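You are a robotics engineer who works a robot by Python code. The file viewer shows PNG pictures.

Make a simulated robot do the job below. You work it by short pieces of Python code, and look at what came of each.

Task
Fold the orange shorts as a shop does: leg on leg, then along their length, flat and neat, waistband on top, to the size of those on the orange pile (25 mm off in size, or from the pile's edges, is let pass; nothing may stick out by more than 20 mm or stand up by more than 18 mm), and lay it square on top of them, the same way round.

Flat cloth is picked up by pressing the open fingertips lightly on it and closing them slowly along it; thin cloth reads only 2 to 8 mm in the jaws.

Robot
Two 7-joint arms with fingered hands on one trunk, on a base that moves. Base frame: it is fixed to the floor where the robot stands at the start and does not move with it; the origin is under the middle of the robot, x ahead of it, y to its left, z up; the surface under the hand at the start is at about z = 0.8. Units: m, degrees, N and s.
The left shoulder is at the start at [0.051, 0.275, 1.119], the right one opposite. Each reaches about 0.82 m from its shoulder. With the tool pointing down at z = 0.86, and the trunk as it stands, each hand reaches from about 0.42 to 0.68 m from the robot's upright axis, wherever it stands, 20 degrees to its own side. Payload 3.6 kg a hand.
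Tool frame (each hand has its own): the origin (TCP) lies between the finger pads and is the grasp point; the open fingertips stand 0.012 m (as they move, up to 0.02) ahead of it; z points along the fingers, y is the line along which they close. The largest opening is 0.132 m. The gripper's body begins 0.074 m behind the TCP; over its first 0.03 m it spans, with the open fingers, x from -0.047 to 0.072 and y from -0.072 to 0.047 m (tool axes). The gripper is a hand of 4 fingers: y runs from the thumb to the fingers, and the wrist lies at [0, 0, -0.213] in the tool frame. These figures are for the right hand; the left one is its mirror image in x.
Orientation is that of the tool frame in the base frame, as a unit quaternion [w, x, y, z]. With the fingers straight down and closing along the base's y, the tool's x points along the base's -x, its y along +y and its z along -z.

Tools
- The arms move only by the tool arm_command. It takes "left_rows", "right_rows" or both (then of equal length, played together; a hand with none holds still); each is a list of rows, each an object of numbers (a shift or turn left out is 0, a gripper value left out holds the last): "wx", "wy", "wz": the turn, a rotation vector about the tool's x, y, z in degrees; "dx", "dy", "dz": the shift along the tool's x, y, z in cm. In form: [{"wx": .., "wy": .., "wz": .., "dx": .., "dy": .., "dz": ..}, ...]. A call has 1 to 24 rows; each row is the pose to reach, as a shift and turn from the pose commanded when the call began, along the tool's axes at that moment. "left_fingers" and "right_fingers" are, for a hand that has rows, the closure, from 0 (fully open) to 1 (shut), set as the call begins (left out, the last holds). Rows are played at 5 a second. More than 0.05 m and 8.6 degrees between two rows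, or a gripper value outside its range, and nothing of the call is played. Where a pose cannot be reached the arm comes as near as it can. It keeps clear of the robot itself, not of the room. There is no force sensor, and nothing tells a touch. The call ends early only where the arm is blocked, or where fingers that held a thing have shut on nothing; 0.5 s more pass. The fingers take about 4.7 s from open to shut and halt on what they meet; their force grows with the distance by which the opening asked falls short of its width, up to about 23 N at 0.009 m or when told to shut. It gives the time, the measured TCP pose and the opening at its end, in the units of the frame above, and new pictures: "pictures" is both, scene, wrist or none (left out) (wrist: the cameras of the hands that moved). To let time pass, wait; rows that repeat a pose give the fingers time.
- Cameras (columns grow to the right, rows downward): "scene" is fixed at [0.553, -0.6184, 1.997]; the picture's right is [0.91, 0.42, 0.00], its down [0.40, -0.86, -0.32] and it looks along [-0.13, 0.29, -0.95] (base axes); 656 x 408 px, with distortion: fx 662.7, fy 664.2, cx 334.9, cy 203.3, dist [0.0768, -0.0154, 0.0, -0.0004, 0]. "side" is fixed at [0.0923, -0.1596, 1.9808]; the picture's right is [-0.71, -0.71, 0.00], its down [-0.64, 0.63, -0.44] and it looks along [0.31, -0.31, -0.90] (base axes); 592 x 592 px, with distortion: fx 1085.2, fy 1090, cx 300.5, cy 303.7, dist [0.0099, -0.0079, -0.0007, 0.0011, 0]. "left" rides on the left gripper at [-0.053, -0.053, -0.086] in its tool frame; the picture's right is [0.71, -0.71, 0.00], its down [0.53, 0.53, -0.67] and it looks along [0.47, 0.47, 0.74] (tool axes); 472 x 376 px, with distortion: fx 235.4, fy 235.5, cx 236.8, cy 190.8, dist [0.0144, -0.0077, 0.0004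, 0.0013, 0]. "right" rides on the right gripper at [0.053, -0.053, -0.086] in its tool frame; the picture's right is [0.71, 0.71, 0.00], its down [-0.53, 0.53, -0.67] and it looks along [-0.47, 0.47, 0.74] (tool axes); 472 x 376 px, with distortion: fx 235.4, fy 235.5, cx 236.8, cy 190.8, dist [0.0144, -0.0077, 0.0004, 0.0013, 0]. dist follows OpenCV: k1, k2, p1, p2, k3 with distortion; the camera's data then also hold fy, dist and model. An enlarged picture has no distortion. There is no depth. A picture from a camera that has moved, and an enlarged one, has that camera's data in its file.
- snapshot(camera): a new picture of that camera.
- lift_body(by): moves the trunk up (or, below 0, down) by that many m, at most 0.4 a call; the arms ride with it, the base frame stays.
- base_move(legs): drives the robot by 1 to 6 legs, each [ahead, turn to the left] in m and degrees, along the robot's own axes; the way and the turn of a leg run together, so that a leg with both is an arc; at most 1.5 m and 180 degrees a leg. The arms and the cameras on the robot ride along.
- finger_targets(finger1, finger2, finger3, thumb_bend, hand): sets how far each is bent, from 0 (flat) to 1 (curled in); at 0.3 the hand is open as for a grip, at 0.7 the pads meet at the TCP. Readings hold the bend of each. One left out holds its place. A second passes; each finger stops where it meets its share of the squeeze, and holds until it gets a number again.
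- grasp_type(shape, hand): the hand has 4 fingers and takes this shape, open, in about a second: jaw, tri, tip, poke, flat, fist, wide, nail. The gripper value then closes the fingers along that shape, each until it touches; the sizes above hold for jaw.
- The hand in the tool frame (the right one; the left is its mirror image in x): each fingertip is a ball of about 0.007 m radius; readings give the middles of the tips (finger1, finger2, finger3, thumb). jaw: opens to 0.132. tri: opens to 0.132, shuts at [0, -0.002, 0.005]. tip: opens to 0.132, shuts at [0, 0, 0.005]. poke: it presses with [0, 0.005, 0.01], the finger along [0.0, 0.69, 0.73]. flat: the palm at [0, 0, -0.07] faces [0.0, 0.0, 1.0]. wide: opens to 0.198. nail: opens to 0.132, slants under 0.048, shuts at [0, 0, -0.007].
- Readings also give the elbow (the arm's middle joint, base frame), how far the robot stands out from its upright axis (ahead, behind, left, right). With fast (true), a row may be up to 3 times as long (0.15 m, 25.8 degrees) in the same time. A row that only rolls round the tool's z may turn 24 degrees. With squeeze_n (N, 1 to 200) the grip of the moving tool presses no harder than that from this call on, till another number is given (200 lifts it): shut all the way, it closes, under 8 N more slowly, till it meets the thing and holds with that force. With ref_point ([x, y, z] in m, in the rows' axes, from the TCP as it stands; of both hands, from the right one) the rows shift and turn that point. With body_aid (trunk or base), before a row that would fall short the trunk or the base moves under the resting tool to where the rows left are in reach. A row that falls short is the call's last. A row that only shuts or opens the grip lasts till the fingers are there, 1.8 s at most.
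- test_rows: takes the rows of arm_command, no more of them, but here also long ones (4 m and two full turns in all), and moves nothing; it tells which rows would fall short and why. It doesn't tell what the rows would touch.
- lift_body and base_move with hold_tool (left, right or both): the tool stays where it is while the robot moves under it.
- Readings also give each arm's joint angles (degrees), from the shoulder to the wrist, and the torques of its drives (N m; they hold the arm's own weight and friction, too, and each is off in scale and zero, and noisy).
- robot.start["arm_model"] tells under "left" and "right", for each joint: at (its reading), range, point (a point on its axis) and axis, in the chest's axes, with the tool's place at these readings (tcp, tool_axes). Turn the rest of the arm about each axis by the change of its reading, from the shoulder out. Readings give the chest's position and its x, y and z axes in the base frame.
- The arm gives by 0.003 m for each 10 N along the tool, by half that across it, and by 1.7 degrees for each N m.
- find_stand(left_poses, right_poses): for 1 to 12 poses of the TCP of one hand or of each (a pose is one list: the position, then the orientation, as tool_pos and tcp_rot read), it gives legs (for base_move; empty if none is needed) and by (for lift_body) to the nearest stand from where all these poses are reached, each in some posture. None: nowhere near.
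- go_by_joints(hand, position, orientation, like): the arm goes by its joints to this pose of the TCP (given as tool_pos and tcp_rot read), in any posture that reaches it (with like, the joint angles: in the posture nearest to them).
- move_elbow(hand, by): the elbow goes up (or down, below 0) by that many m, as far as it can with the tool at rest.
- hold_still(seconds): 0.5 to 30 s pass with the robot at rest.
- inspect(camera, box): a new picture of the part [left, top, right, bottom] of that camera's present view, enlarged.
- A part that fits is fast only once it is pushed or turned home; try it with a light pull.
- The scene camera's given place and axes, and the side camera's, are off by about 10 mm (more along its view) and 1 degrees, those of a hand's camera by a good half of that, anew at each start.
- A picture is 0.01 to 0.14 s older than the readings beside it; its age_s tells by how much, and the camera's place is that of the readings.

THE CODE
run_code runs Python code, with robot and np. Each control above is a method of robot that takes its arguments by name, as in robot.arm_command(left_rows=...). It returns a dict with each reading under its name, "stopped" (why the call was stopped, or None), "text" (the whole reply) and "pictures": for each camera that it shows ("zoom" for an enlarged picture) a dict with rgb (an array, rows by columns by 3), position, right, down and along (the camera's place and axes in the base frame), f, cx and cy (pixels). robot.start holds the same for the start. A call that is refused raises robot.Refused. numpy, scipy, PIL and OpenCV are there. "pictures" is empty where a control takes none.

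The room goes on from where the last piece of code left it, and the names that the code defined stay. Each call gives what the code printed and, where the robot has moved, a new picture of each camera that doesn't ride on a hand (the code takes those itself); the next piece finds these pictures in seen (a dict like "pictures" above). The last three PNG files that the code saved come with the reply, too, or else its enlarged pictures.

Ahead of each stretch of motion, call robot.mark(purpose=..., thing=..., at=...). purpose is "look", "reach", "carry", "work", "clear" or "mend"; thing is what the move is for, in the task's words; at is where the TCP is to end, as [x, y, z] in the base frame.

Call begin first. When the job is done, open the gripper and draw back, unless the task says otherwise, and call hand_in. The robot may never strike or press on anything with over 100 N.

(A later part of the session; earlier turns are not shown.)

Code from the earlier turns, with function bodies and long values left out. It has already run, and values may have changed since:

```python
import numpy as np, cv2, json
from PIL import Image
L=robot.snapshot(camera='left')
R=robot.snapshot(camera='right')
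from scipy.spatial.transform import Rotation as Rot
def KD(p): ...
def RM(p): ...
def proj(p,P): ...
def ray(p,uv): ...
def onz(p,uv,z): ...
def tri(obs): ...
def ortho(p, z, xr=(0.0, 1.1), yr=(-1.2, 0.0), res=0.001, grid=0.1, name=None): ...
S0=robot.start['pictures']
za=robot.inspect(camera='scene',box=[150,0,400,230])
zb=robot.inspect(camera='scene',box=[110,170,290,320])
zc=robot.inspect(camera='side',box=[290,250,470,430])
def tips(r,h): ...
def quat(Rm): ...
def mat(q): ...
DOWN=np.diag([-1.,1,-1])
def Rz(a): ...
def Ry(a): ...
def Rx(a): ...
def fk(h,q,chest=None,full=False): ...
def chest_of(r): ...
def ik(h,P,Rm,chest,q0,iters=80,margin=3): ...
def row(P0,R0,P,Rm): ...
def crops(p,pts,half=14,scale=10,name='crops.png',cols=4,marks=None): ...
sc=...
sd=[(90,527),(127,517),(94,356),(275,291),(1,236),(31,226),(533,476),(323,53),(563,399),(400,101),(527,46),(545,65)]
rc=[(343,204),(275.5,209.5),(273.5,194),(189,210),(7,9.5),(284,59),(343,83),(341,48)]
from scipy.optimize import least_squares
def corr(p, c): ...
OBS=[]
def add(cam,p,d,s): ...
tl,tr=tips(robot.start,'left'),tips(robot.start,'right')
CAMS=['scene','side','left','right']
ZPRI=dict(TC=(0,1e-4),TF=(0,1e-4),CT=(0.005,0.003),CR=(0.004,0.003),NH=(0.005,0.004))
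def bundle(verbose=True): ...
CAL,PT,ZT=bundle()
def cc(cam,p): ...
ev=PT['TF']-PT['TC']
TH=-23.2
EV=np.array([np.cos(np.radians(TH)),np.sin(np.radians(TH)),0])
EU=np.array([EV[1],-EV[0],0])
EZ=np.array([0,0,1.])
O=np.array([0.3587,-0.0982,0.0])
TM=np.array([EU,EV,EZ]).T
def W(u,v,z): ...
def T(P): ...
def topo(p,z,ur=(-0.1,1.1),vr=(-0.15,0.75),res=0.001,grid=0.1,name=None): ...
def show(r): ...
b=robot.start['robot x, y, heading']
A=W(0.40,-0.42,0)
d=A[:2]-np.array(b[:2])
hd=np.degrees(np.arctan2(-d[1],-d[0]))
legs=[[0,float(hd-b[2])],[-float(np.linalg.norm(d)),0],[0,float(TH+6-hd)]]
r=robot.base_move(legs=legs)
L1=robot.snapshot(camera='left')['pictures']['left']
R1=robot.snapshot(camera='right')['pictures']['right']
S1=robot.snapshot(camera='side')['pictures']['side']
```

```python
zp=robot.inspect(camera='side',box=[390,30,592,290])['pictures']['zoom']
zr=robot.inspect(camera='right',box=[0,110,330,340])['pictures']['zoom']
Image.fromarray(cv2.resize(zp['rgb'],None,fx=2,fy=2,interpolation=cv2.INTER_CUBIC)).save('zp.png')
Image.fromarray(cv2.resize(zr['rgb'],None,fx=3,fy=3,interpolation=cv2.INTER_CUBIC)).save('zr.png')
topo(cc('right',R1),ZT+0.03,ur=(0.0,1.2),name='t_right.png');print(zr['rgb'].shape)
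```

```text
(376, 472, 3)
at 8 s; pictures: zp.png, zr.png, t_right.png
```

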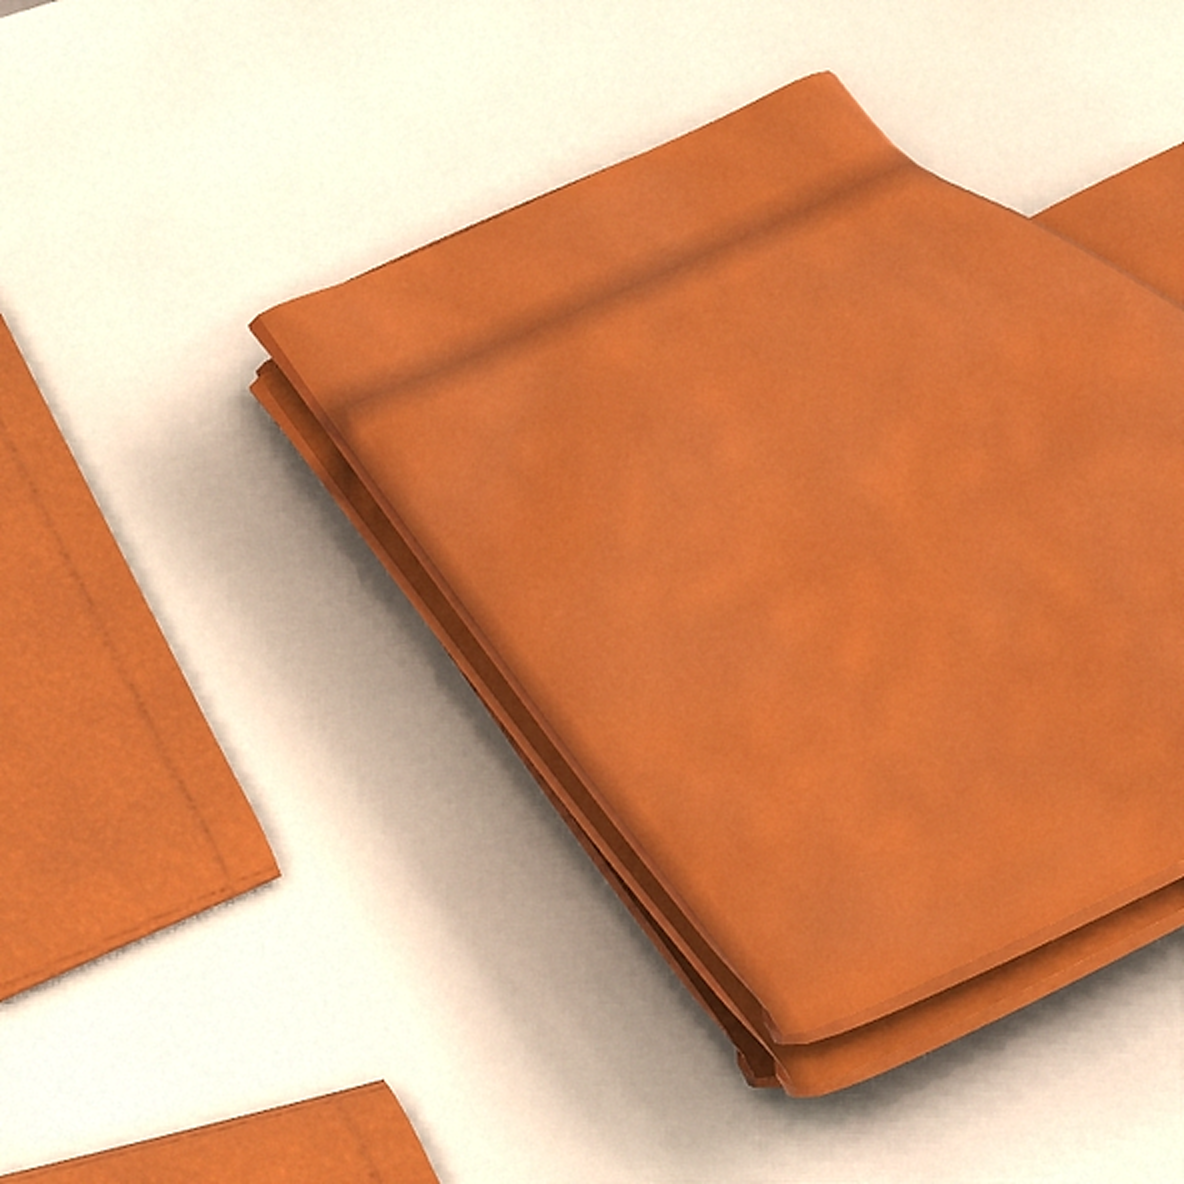

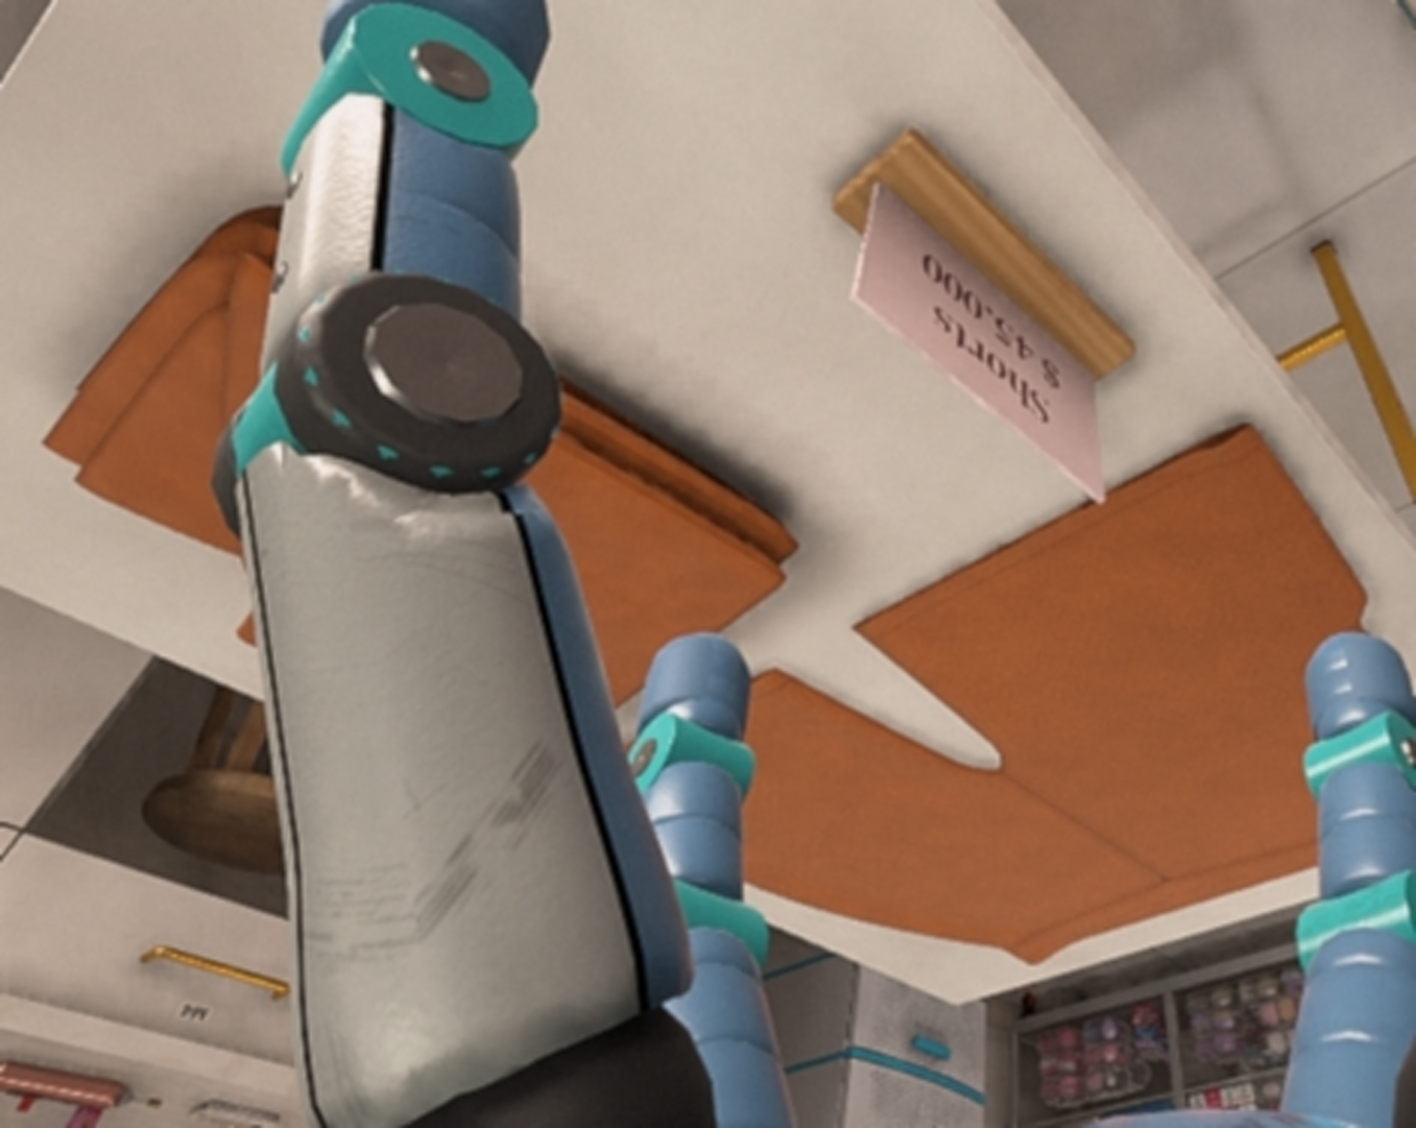

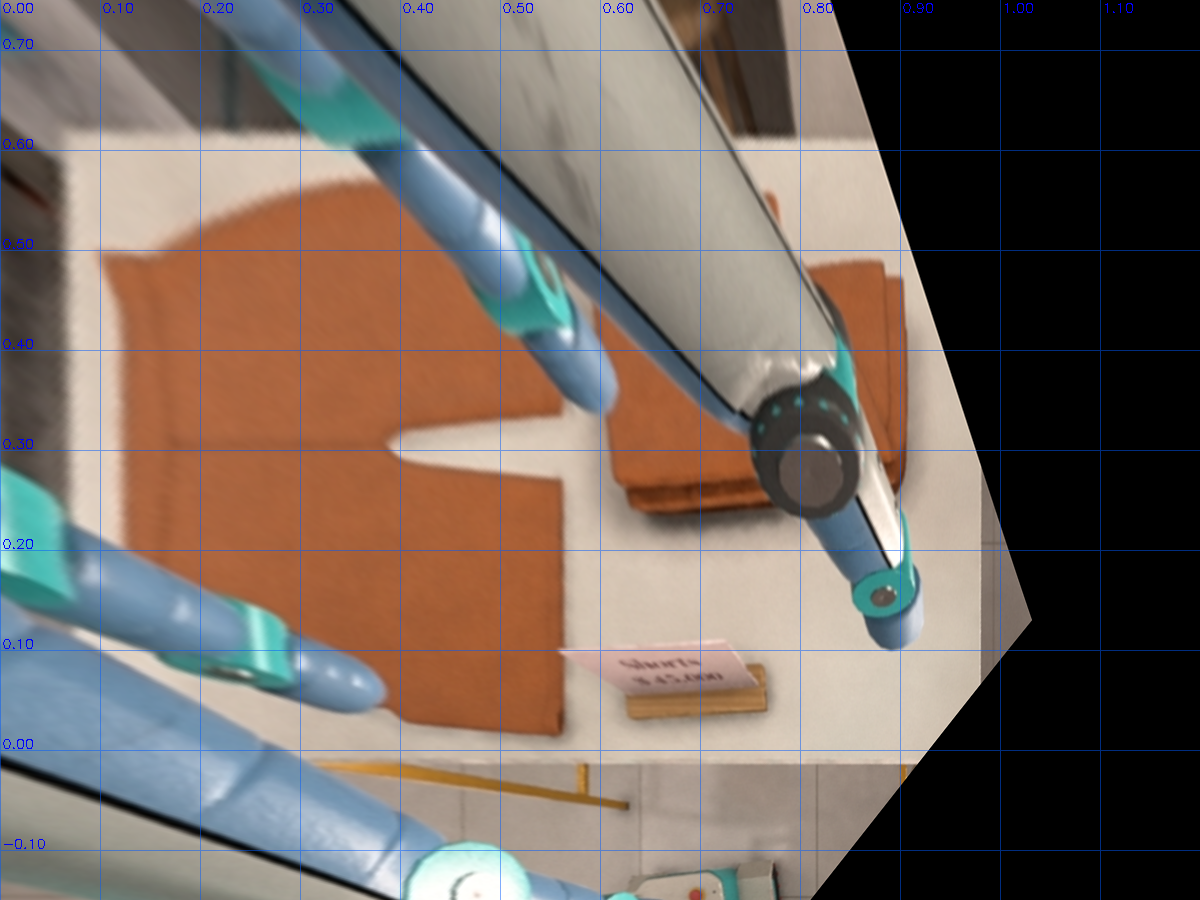

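```python
def z3(d,s): return {k:((v[0]+0.5)/s-0.5,(v[1]+0.5)/s-0.5) for k,v in d.items()}
add('right',zr,z3(dict(NH=(1248,423),NI=(853,627),FI=(777,668),CR=(1001,767),CT=(1166,880),FW=(1031,965),TF=(958,1005),P1=(784,579),P2=(797,546),P3=(238,635)),3),0.8)
add('side',zp,z3(dict(NI=(385,1080),FI=(280,876),P1=(780,1040),P2=(790,1095),P3=(829,71)),2),1.5)
add('right',R['pictures']['right'],dict(FI=(5.7,8.2)),0.7)
ZPRI.update(NI=(0.004,0.003),FI=(0.004,0.003))
CAL,PT,ZT=bundle()
for n in PT:print(n,T(PT[n]).round(4))
q=cc('right',zr)
for uv in((910,130),(833,205),(1135,352)):print('sign base',T(onz(q,np.array(uv)/3,ZT+0.015)[0]).round(3))
for uv in((852,295),(1103,502)):
    d=ray(q,np.array(uv)/3)[0]@TM;o=T(q['position']);print('card top',(o+d*(0.062-o[1])/d[1]).round(3))
for uv in((1322,245),):print('leg foot',T(onz(q,np.array(uv)/3,0)[0]).round(3))
print('right leg',T(onz(cc('right',R1),((1283-944)/2,22/2),0.2)[0]).round(3),T(onz(cc('right',R1),((1283-944)/2,22/2),0.0)[0]).round(3))
ortho(cc('side',S1),ZT,name=None)
im=topo(cc('side',S1),ZT,ur=(0.0,0.6),vr=(0.3,0.7),res=0.0005,grid=0,name='t_side.png')
```

```text
cost 15.210200259576839 table z 0.8017367380935303 +- 0.003855717227926814
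scene [ 9.5  2.9 -8.8] [-0.14 -0.13 -0.28]
side [0.6 3.7 1.3] [-0.12 -0.14 -0.39]
left [-1.3  0.5  3.9] [ 0.26 -0.33 -0.14]
right [ 1.8 -3.9 -6.8] [0.52 0.27 0.09]
BT [ 0.182  -0.0542  0.2563]
CR [ 0.5319 -0.5485  0.8048]
CT [ 0.6213 -0.3403  0.807 ]
FI [ 0.489  -0.7352  0.8049]
FS [ 0.8119 -0.3966  0.81  ]
FW [ 0.8266 -0.3607  0.8118]
LF [0.1998 0.085  0.308 ]
NH [ 0.1675 -0.5993  0.8075]
NI [ 0.4262 -0.7091  0.805 ]
NS [ 0.4487 -0.2415  0.8097]
NW [ 0.4665 -0.2071  0.8142]
P1 [ 0.3514 -0.7727  0.8447]
P2 [ 0.3428 -0.7715  0.8275]
P3 [ 0.549  -1.026   0.8433]
RF [ 0.1264 -0.1571  0.2308]
TC [ 0.3574 -0.0957  0.8017]
TF [ 0.9806 -0.3602  0.8017]
BT [ 0.0292 -0.1797  0.2563]
CR [0.3457 0.3366 0.8048]
CT [0.1191 0.3368 0.807 ]
FI [0.5341 0.3707 0.8049]
FS [0.0958 0.5341 0.81  ]
FW [0.057  0.5335 0.8118]
LF [-0.1057 -0.2182  0.308 ]
NH [0.5359 0.0217 0.8075]
NI [0.5349 0.3027 0.805 ]
NS [0.0962 0.1391 0.8097]
NW [0.0576 0.142  0.8142]
P1 [0.6229 0.259  0.8447]
P2 [0.6251 0.2507 0.8275]
P3 [0.7778 0.5404 0.8433]
RF [ 0.1456 -0.1903  0.2308]
TC [-0.0018 -0.0022  0.8017]
TF [-0.0042  0.6748  0.8017]
sign base [0.761 0.047 0.817]
sign base [0.756 0.094 0.817]
sign base [0.615 0.039 0.817]
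card top [0.761 0.062 0.916]
card top [0.616 0.062 0.9  ]
leg foot [0.039 0.034 0.   ]
right leg [0.957 0.129 0.2  ] [0.973 0.174 0.   ]
at 8 s; pictures: t_side.png
```

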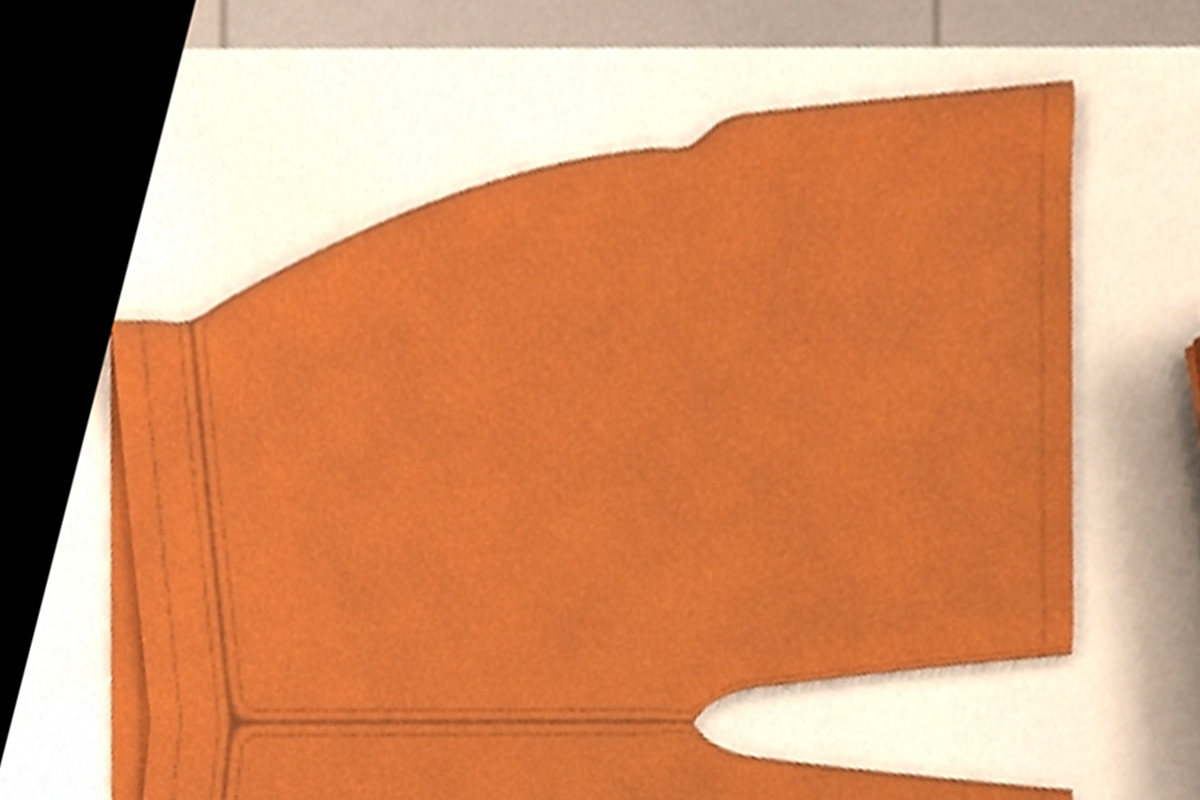

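```python
from scipy.spatial.transform import Slerp
def HR(psi,tilt=0,tdir=0):
    # tool y points psi deg CCW from +v; fingers lean by tilt toward the direction tdir (deg CCW from +v)
    a=np.radians(TH+tdir);d=np.array([np.cos(a),np.sin(a),0]);ax=np.cross(d,EZ)
    return Rot.from_rotvec(ax*np.radians(tilt)).as_matrix()@Rz(TH+psi-90)@DOWN
CMD={}
def sync(r):
    for h in('left','right'):CMD[h]=(np.array(r[h+'_tool_pos']),mat(r[h+'_tcp_rot']))
def bez(cp,s):
    cp=[np.array(c,float) for c in cp]
    while len(cp)>1:cp=[a*(1-s)+b*s for a,b in zip(cp[:-1],cp[1:])]
    return cp[0]
def ease(n,k=0.6):
    t=np.arange(1,n+1)/n;return (1-k)*t+k*(3*t*t-2*t**3)
def path(h,cps,R1_,n,k=0.6,rot_end=1.0):
    P0,R0=CMD[h];cp=[P0]+[W(*c) for c in cps]
    ss=np.linspace(0,1,200);pp=np.array([bez(cp,s) for s in ss]);al=np.r_[0,np.cumsum(np.linalg.norm(np.diff(pp,axis=0),axis=1))]+1e-9*ss
    R1_=R0 if R1_ is None else R1_
    sl=Slerp([0,1],Rot.from_matrix([R0,R1_]))
    return [(bez(cp,np.interp(e*al[-1],al,ss)),sl(min(1,e/rot_end)).as_matrix()) for e in ease(n,k)]
def rows(h,poses): return [row(*CMD[h],P,Rm) for P,Rm in poses]
def steps(h,poses):
    ps=[CMD[h]]+poses
    return max(np.linalg.norm(a[0]-b[0]) for a,b in zip(ps,ps[1:])),max(np.degrees(Rot.from_matrix(a[1].T@b[1]).magnitude()) for a,b in zip(ps,ps[1:]))
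def test(left=None,right=None):
    kw={h+'_rows':rows(h,p) for h,p in(('left',left),('right',right)) if p}
    for h,p in(('left',left),('right',right)):
        if p:print(h,'max step',np.round(steps(h,p),3))
    print(robot.test_rows(**kw)['text'])
LAST={}
def go(left=None,right=None,lf=None,rf=None,**kw):
    global r
    for h,p,f in(('left',left,lf),('right',right,rf)):
        if p:
            kw[h+'_rows']=rows(h,p)
            if f is not None:kw[h+'_fingers']=f
    r=robot.arm_command(**kw)
    for h,p in(('left',left),('right',right)):
        if p:
            CMD[h]=p[-1];print(h,'err uvz mm',((np.array(r[h+'_tool_pos'])-p[-1][0])@TM*1000).round(1),'rot',np.degrees(Rot.from_matrix(mat(r[h+'_tcp_rot'])@p[-1][1].T).as_rotvec()@TM).round(1))
    show(r)
    if r['stopped']:print(r['text'])
    return r
sync(r)
pl=path('left',[(0.10,0.16,1.0),(0.080,0.160,0.86)],HR(180),16,rot_end=0.9)
pr=path('right',[(0.50,0.0,1.10),(0.502,0.044,1.0),(0.502,0.044,0.86)],HR(165),16,rot_end=0.8)
print([T(p[0]).round(3).tolist() for p in pr])
test(pl,pr)
```

```text
[[0.797, -0.043, 1.1], [0.776, -0.04, 1.1], [0.751, -0.036, 1.099], [0.721, -0.03, 1.097], [0.688, -0.024, 1.093], [0.653, -0.017, 1.087], [0.617, -0.008, 1.078], [0.582, 0.001, 1.064], [0.551, 0.012, 1.044], [0.528, 0.022, 1.016], [0.513, 0.031, 0.984], [0.506, 0.037, 0.952], [0.503, 0.041, 0.922], [0.502, 0.043, 0.896], [0.502, 0.044, 0.875], [0.502, 0.044, 0.86]]
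left max step [0.035 7.488]
right max step [0.039 6.906]
every row is in reach
left fingertips at the last pose, as now bent (base frame): [[0.502, -0.168, 0.856], [0.406, -0.206, 0.856], [0.445, -0.302, 0.856], [0.541, -0.263, 0.856]]
right fingertips at the last pose, as now bent (base frame): [[0.157, -0.633, 0.857], [0.144, -0.532, 0.857], [0.246, -0.52, 0.857], [0.258, -0.622, 0.857]]
at 8 s; pictures: scene, side
```

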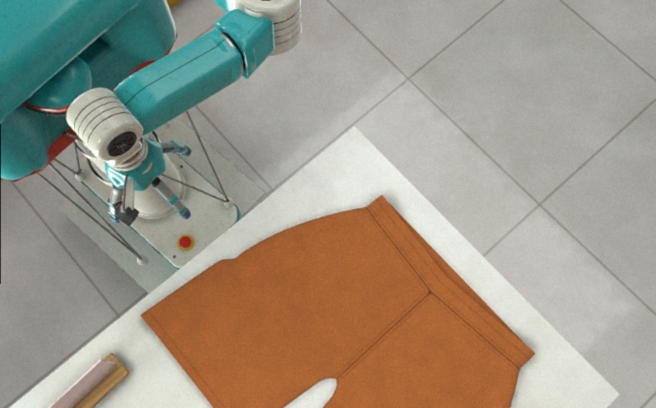

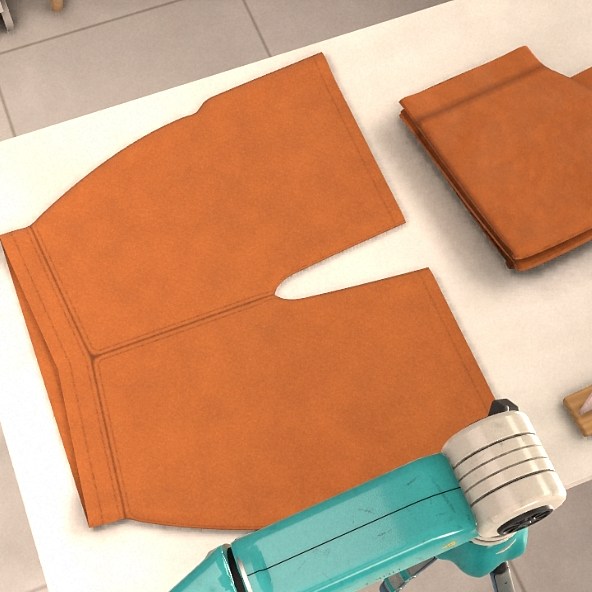

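```python
robot.mark(purpose='reach',thing='orange shorts, near leg at waist and hem',at=W(0.502,0.044,0.822).tolist())
r=robot.grasp_type(shape='tip',hand='left');r=robot.grasp_type(shape='tip',hand='right')
print(r['left_fingertips'],r['left_bend'],r['right_fingertips'])
r=go(pl,pr,lf=0.66,rf=0.66,pictures='wrist')
print(r['left_fingertips'],r['left_bend'],r['right_fingertips'],r['right_bend'],r['chest position'])
def hands(r=None,name='hands.png'):
    ps=[robot.snapshot(camera=h)['pictures'][h] if r is None or h not in r['pictures'] else r['pictures'][h] for h in('left','right')]
    Image.fromarray(np.hstack([p['rgb'] for p in ps])).resize((1888,752),Image.LANCZOS).save(name);return ps
L2,R2=hands(r);r2=r
```

```text
[[-0.0965, -0.0001, -0.0095], [0.0006, 0.0732, 0.0044], [0.0973, 0.0, -0.0094], [-0.0002, -0.0725, 0.0048]] [0.05, 0.3, 0.05, 0.3] [[0.0932, -0.0003, -0.0075], [0.0, 0.0727, 0.0042], [-0.0941, -0.0003, -0.008], [0.0, -0.0736, 0.0047]]
left err uvz mm [ 0.9 -1.1  2.1] rot [ 0.   0.3 -0.2]
right err uvz mm [ 0.1 -0.9  1.9] rot [-0.2  0.2 -0.2]
t 16.6 stopped None base uv [ 0.367 -0.418] hdg 6.6
left [0.0809 0.1589 0.8621] w 0.0437 q [84.3, 36.6, -74.7, 55.2, -89.9, 85.7, 28.1] tq [15.32, 4.95, 4.69, -1.54, 0.0, -0.12, 0.05]
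right [0.5021 0.0431 0.8619] w 0.0444 q [85.3, 55.0, -82.2, 107.7, -88.6, 78.5, 91.8] tq [15.13, 3.79, 5.73, 0.95, 0.06, 0.13, 0.09]
[[-0.0936, 0.0004, -0.0078], [0.0, 0.0288, 0.0055], [0.0973, 0.0, -0.0094], [0.0005, -0.0297, 0.0062]] [0.07, 0.56, 0.05, 0.57] [[0.0958, -0.0001, -0.0108], [0.0, 0.0292, 0.0045], [-0.0954, 0.0, -0.0086], [0.0005, -0.0289, 0.0049]] [0.05, 0.57, 0.06, 0.56] [-0.1594, -0.2757, 1.0956]
at 17 s; pictures: scene, side, hands.png
```

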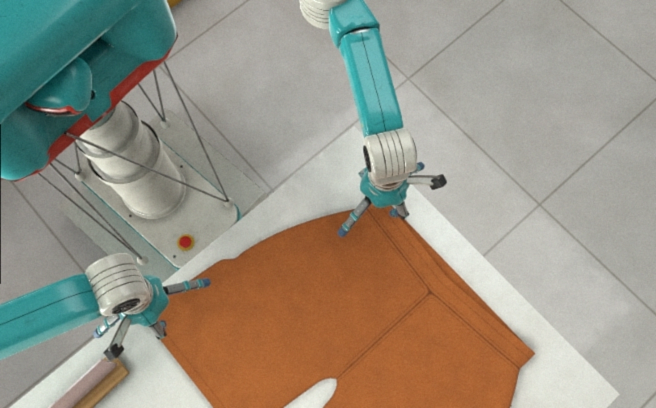

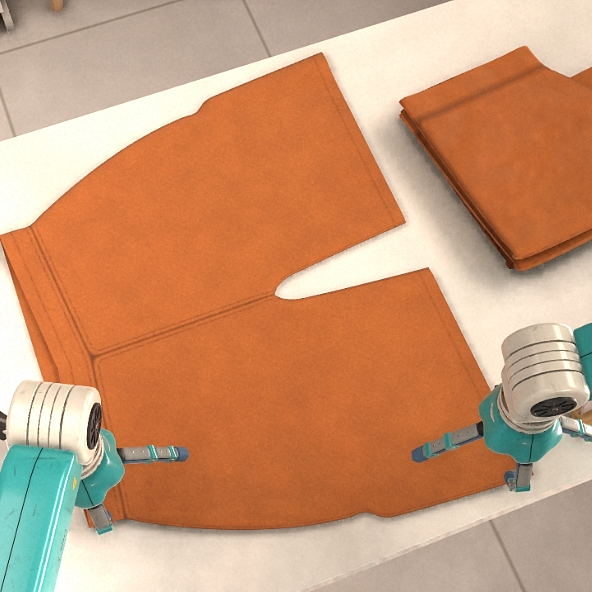

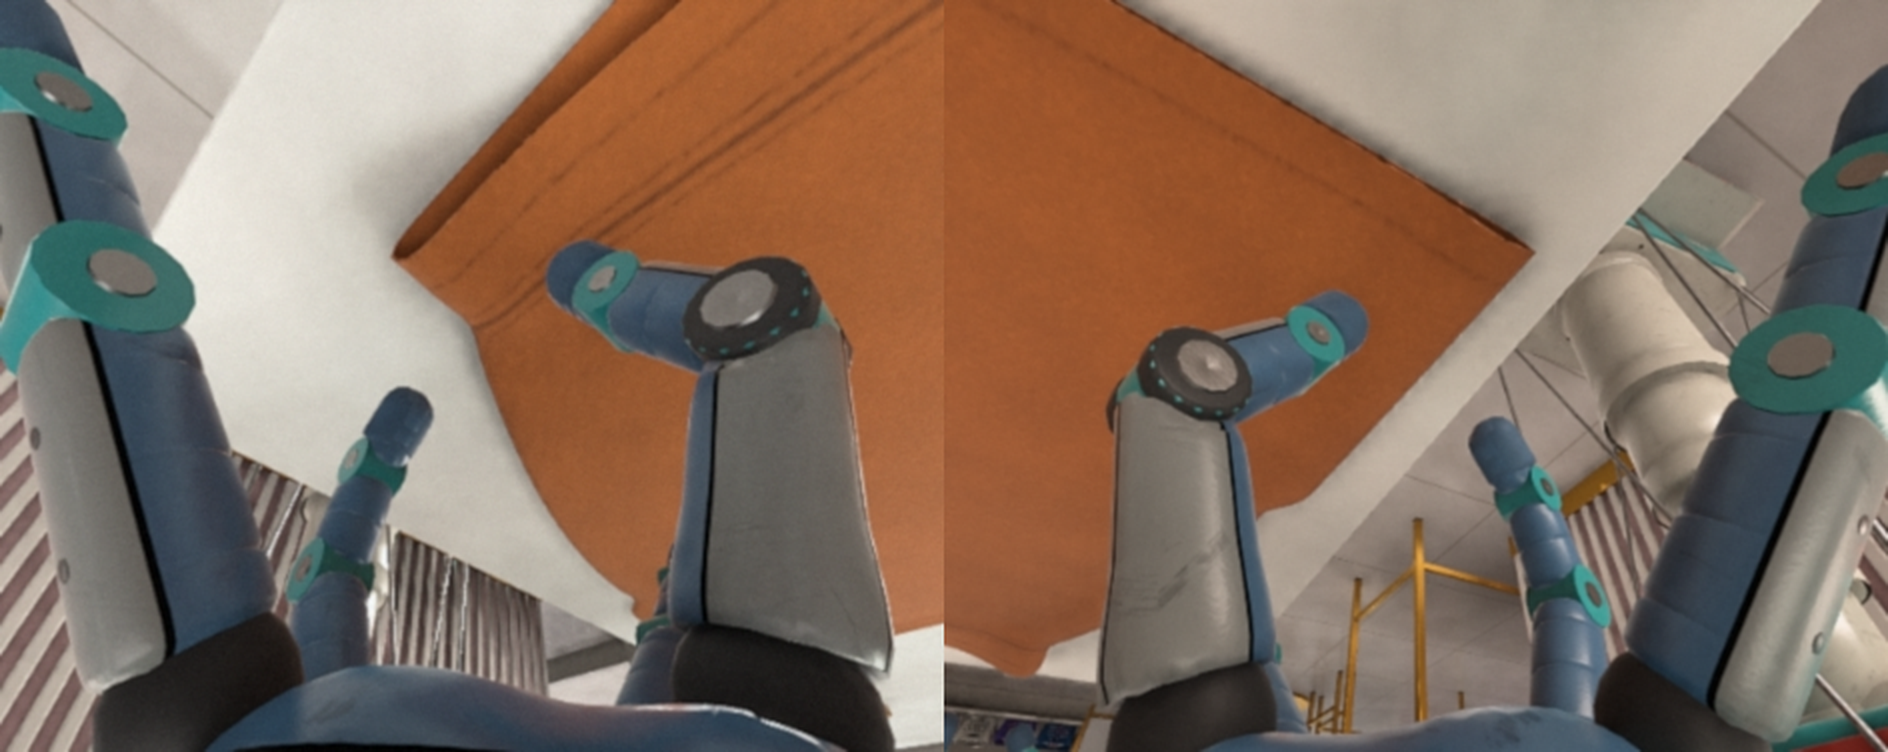

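```python
add('left',L2,z3(dict(NW=(392,258),NS=(473,329)),2),1.0)
add('right',R2,z3(dict(NH=(1535-944,252),NW=(1040-944,672)),2),1.0)
tl,tr=tips(r2,'left'),tips(r2,'right')
add('left',L2,[(tl[3],(289,136.5)),(tl[1],(203,205.5))],3)
add('right',R2,[(tr[3],(197.5,160)),(tr[1],(274.5,220))],3)
tl0,tr0=tips(robot.start,'left'),tips(robot.start,'right')
add('left',L['pictures']['left'],[(tl0[0],(88,57)),(tl0[3],(400,56)),(tl0[1],(160.5,241)),(tl0[2],(322.5,242))],4)
add('right',R['pictures']['right'],[(tr0[3],(103,95)),(tr0[0],(381,95)),(tr0[2],(163,252.5)),(tr0[1],(316,252.5))],4)
zl=robot.inspect(camera='side',box=[70,420,210,560])['pictures']['zoom'];zr2=robot.inspect(camera='side',box=[400,390,540,530])['pictures']['zoom']
CAL,PT,ZT=bundle()
for n in ('NW','NS','NH','CR','P1'):print(n,T(PT[n]).round(4))
ims=[]
for p in(zl,zr2):
    im=p['rgb'].copy()
    for uv in proj(cc('side',p),np.r_[tl,tr]):
        if abs(uv).max()<3000: cv2.circle(im,(int(uv[0]),int(uv[1])),3,(255,0,0),-1)
    print(proj(cc('side',p),np.r_[tl,tr]).round(0).tolist());ims.append(im)
Image.fromarray(np.hstack(ims)).save('z.png')
```

```text
cost 32.969515481458394 table z 0.8005528887379539 +- 0.0018685462909123574
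scene [12.   7.5 -6.9] [ 0.1  -0.3  -0.05]
side [-0.5  0.7  4.1] [-0.33 -0.03 -0.32]
left [-2.1  2.1  3.8] [ 0.09 -0.31 -0.07]
right [-2.7 -6.3 -7.1] [0.5  0.77 0.47]
BT [ 0.1771 -0.0511  0.2575]
CR [ 0.5296 -0.5485  0.8039]
CT [ 0.6192 -0.341   0.8063]
FI [ 0.4869 -0.7354  0.8024]
FS [ 0.8093 -0.3976  0.8085]
FW [ 0.8239 -0.3618  0.8109]
LF [0.1955 0.0892 0.3033]
NH [ 0.1657 -0.5978  0.809 ]
NI [ 0.4243 -0.7094  0.8029]
NS [ 0.4472 -0.2419  0.8096]
NW [ 0.4651 -0.2077  0.8141]
P1 [ 0.3499 -0.7734  0.8418]
P2 [ 0.3412 -0.772   0.8247]
P3 [ 0.547  -1.0271  0.8382]
RF [ 0.1207 -0.1535  0.2313]
TC [ 0.3561 -0.0943  0.8006]
TF [ 0.9772 -0.3618  0.8006]
big right NH [2.3 1.3]
big right NW [-2.7 -1.8]
NW [0.0587 0.1409 0.8141]
NS [0.0972 0.138  0.8096]
NH [0.5352 0.0194 0.809 ]
CR [0.3466 0.3344 0.8039]
P1 [0.624  0.2578 0.8418]
[[-262.0, 431.0], [148.0, 417.0], [479.0, 158.0], [84.0, 204.0], [2220.0, 77.0], [1858.0, 246.0], [1471.0, 158.0], [1816.0, 29.0]]
[[-1661.0, 559.0], [-1249.0, 544.0], [-918.0, 285.0], [-1314.0, 331.0], [826.0, 204.0], [464.0, 373.0], [76.0, 284.0], [422.0, 156.0]]
at 17 s; pictures: z.png
```

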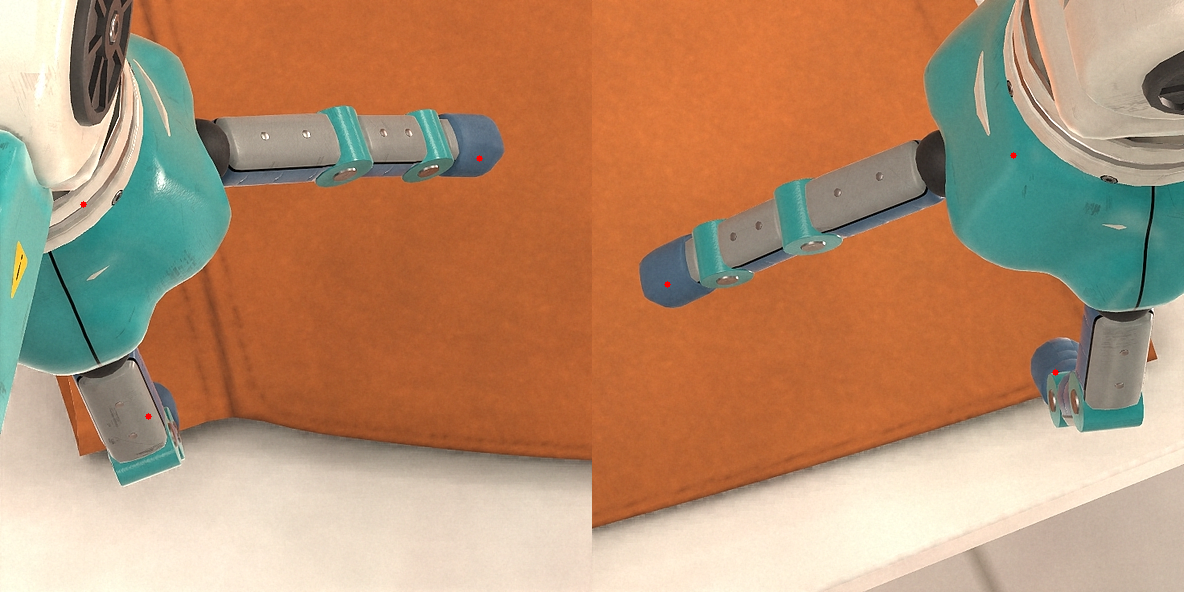

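```python
pl=path('left',[(0.079,0.155,0.812)],None,6,k=0.8)
pr=path('right',[(0.502,0.039,0.812)],None,6,k=0.8)
r=go(pl,pr,pictures='wrist')
print(r['left_fingertips'],r['left_bend'],r['right_fingertips'],r['right_bend'],r['chest position'])
L3,R3=hands(r);r3=r
```

```text
left err uvz mm [ 0.5 -0.6  1.4] rot [ 0.1  0.2 -0.1]
right err uvz mm [-0.9 -0.3  2.9] rot [-0.   0.3 -0.2]
t 18.3 stopped None base uv [ 0.367 -0.418] hdg 6.6
left [0.0795 0.1544 0.8134] w 0.0437 q [80.2, 35.2, -76.0, 54.7, -91.8, 81.1, 28.1] tq [14.72, 5.05, 4.49, -1.16, 0.0, -0.09, 0.02]
right [0.5011 0.0387 0.8149] w 0.0445 q [80.9, 52.7, -84.6, 107.0, -94.1, 74.7, 93.0] tq [13.95, 4.5, 4.59, 1.39, 0.08, 0.01, 0.08]
[[-0.0936, 0.0004, -0.0078], [0.0, 0.0288, 0.0055], [0.0973, 0.0, -0.0094], [0.0005, -0.0297, 0.0062]] [0.07, 0.56, 0.05, 0.57] [[0.0958, -0.0001, -0.0108], [0.0, 0.0292, 0.0045], [-0.0954, 0.0, -0.0086], [0.0005, -0.0289, 0.0049]] [0.05, 0.57, 0.06, 0.56] [-0.1595, -0.2755, 1.0957]
at 18 s; pictures: scene, side, hands.png
```

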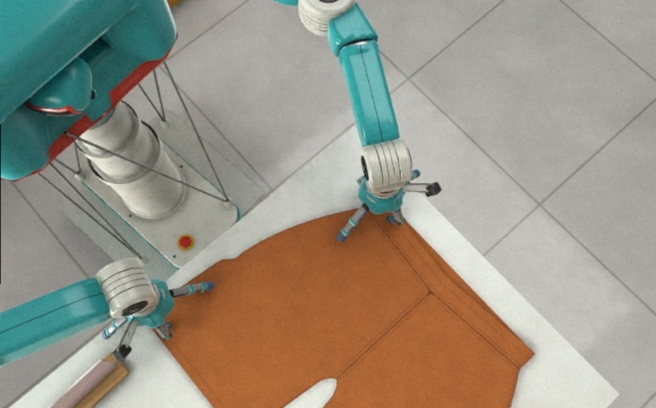

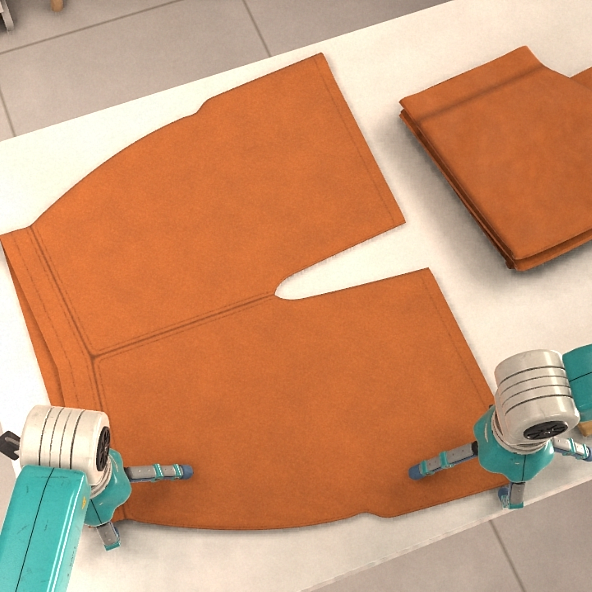

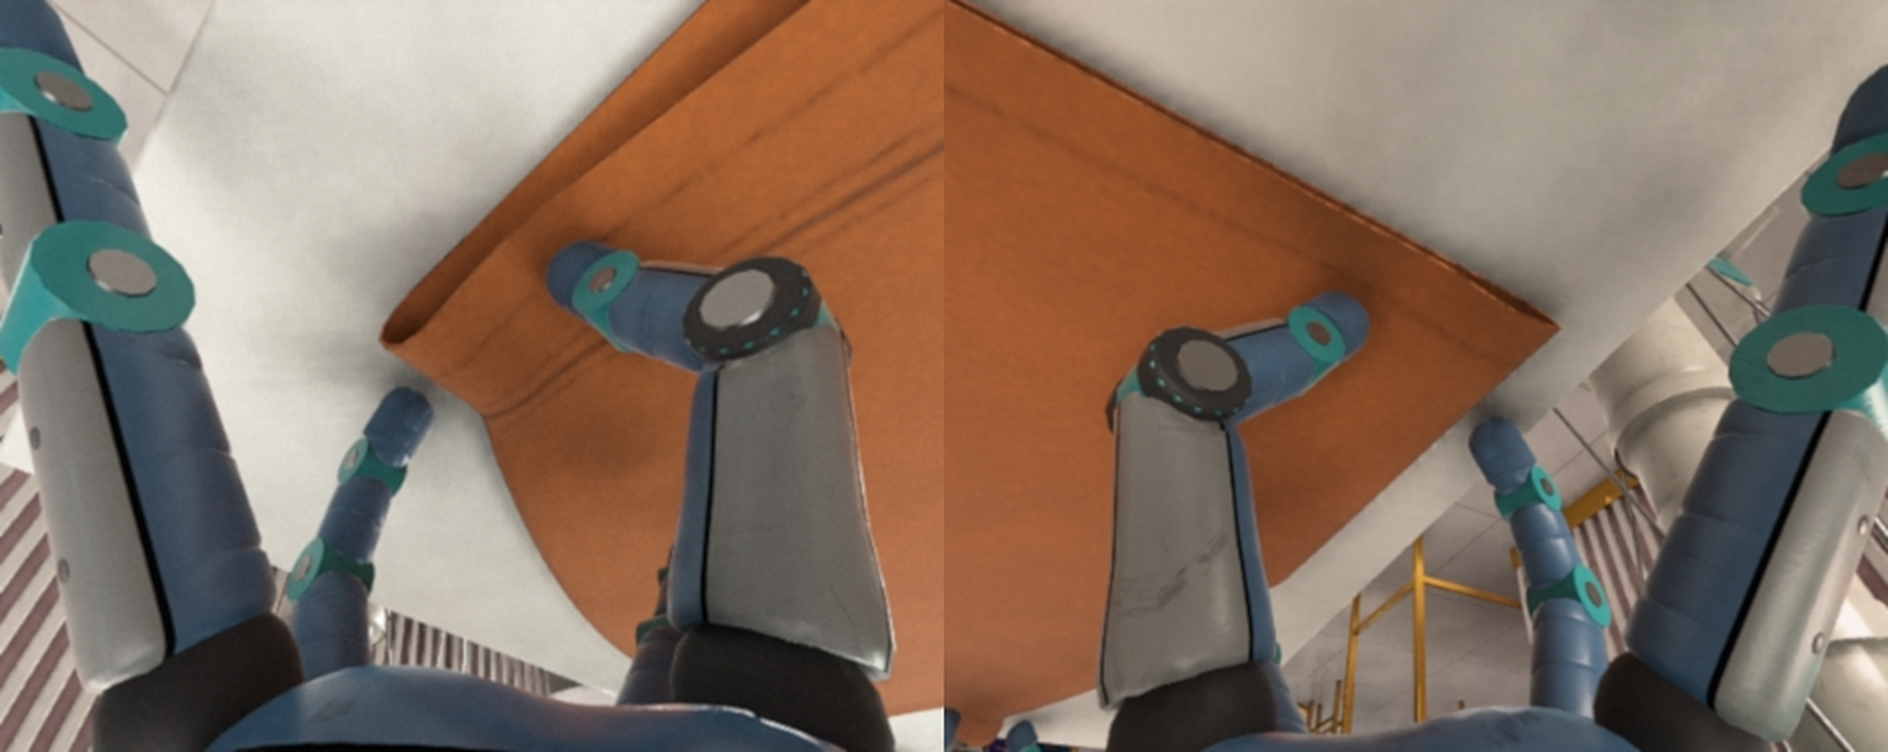

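```python
def force(h,ra,rb):
    q=rb[h+'_joint angles'];p,Rt,pts,axs=fk(h,q,chest_of(rb),True)
    Jz=np.cross(axs,p-pts)[:,2];dt=np.array(rb[h+'_joint torques'])-np.array(ra[h+'_joint torques'])
    return round(float(-Jz@dt/(Jz@Jz)),1)
print(force('left',r2,r3),force('right',r2,r3))
r=go(path('left',[(0.079,0.155,0.810)],None,1),path('right',[(0.502,0.039,0.8108)],None,1),pictures='wrist')
print(force('left',r3,r),force('right',r3,r))
print(r['left_fingertips'],r['right_fingertips'])
L4,R4=hands(r);r4=r
```

```text
0.9 2.9
left err uvz mm [ 0.6 -0.9  1.6] rot [ 0.1  0.2 -0.1]
right err uvz mm [-0.9 -0.1  4.3] rot [ 0.2  0.3 -0.1]
t 19.6 stopped None base uv [ 0.367 -0.418] hdg 6.6
left [0.0796 0.1541 0.8116] w 0.0444 q [80.1, 35.0, -76.0, 54.6, -91.8, 80.9, 28.0] tq [14.36, 5.1, 4.2, -0.83, -0.04, -0.04, 0.09]
right [0.5011 0.0389 0.8151] w 0.0432 q [80.9, 52.8, -84.7, 107.0, -94.4, 74.7, 93.1] tq [12.25, 4.08, 3.68, 0.96, 0.06, -0.05, 0.02]
0.7 3.9
[[-0.0939, 0.0002, -0.0069], [0.0, 0.0288, 0.0055], [0.0973, 0.0, -0.0094], [-0.0005, -0.029, 0.0052]] [[0.0958, -0.0001, -0.0108], [0.0, 0.0292, 0.0045], [-0.0954, 0.0, -0.0086], [-0.0002, -0.0284, 0.0053]]
at 20 s; pictures: scene, side, hands.png
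```

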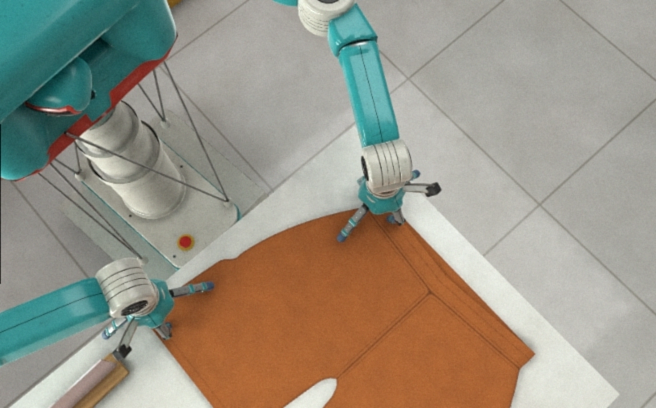

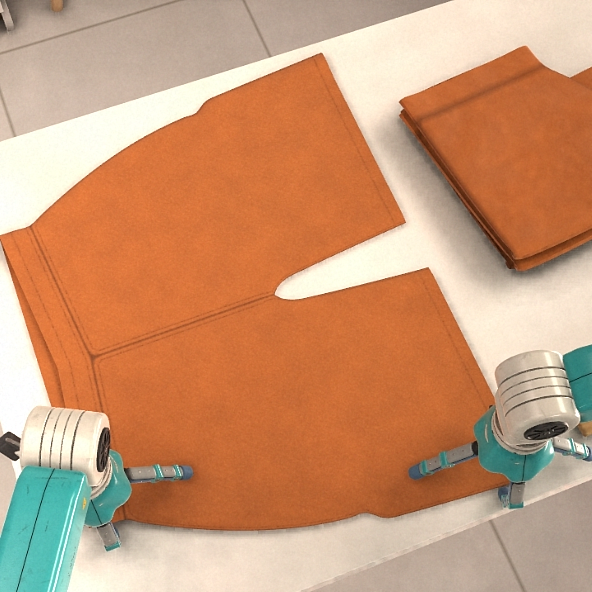

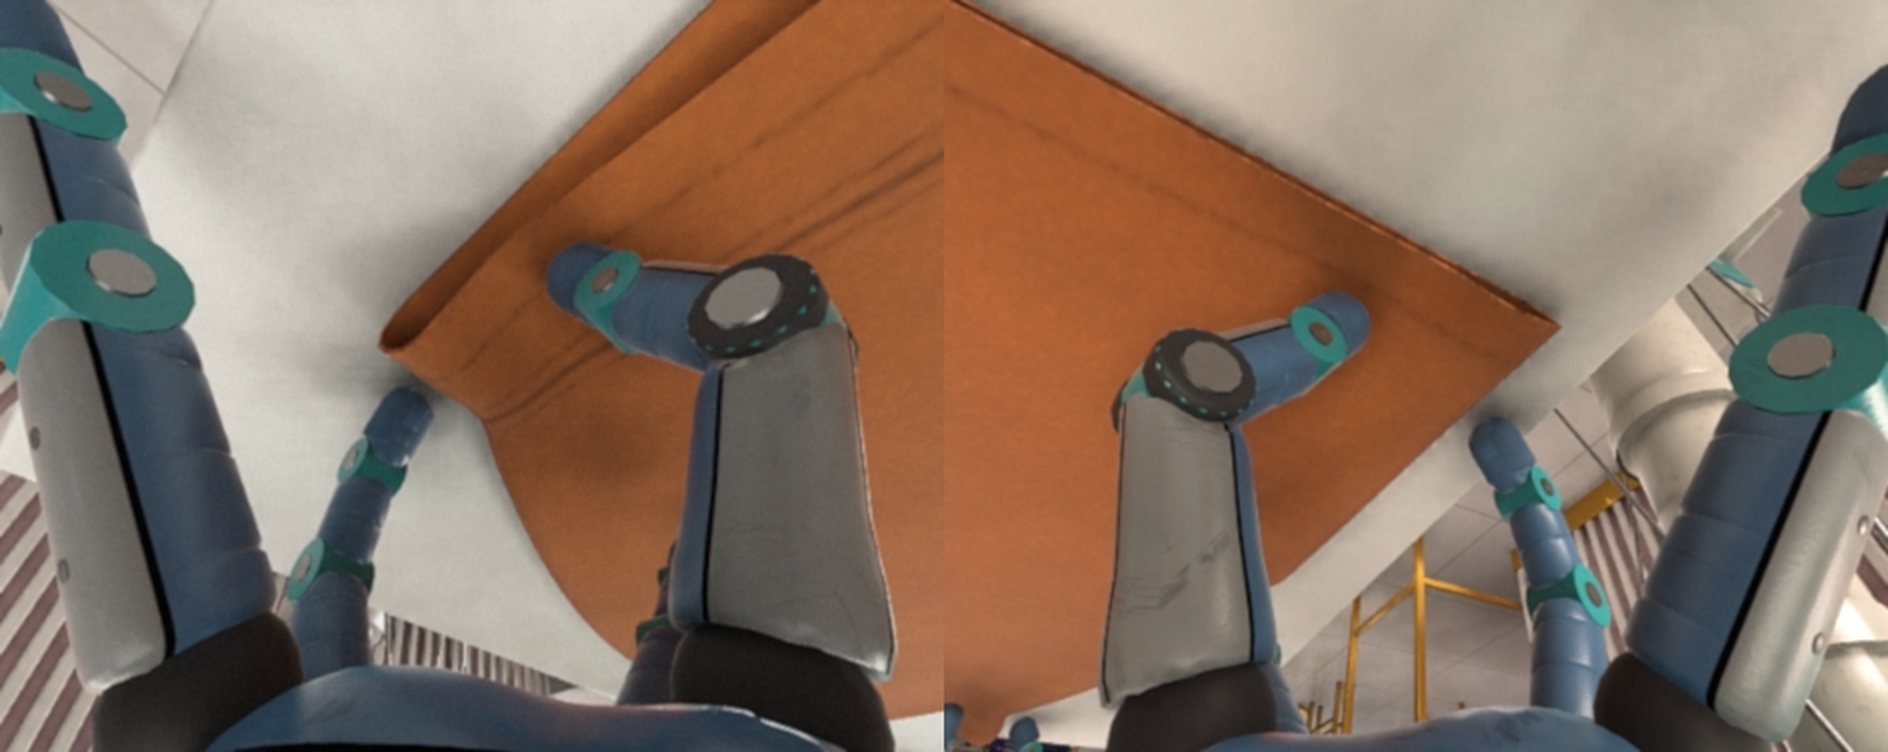

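```python
robot.mark(purpose='work',thing='orange shorts: pinch the near leg and fold leg on leg',at=W(0.50,0.42,0.83).tolist())
def pinch_rows(h,z,shift,n=8,hold=2):
    P0,R0=CMD[h];out=[]
    for i in range(1,n+hold+1):
        P=P0+np.asarray(shift)*min(1,i/n);P=np.array([P[0],P[1],z]);out.append((P,R0))
    return out
pl=pinch_rows('left',0.809,-CMD['left'][1][:,1]*0.018);pr=pinch_rows('right',0.812,-CMD['right'][1][:,1]*0.018)
r=go(pl,pr,lf=1.0,rf=1.0,pictures='wrist')
print(force('left',r2,r),force('right',r2,r))
print(r['left_fingertips'],r['right_fingertips'])
L5,R5=hands(r);r5=r
```

```text
left err uvz mm [ 1.  -0.7  4. ] rot [ 0.2  0.1 -0.1]
right err uvz mm [-1.  -0.9  5. ] rot [-0.1  0.4 -0.1]
t 22.0 stopped None base uv [ 0.367 -0.418] hdg 6.7
left [0.08   0.1723 0.813 ] w 0.0 q [81.4, 30.2, -75.8, 44.2, -91.2, 81.2, 22.5] tq [12.39, 4.03, 2.82, -1.63, -0.19, 0.07, 0.0]
right [0.5056 0.0555 0.817 ] w 0.0 q [80.9, 52.6, -84.2, 103.2, -92.8, 75.0, 89.2] tq [12.84, 5.2, 3.55, 0.75, -0.4, 0.07, 0.08]
5.7 5.4
[[-0.0912, 0.0004, -0.0051], [-0.0001, 0.0074, 0.0083], [0.0924, -0.0002, -0.0061], [0.0, -0.0071, 0.0063]] [[0.0921, -0.0005, -0.0063], [-0.0002, 0.0061, 0.0083], [-0.0923, -0.0002, -0.0065], [0.0003, -0.0075, 0.007]]
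at 22 s; pictures: scene, side, hands.png
```

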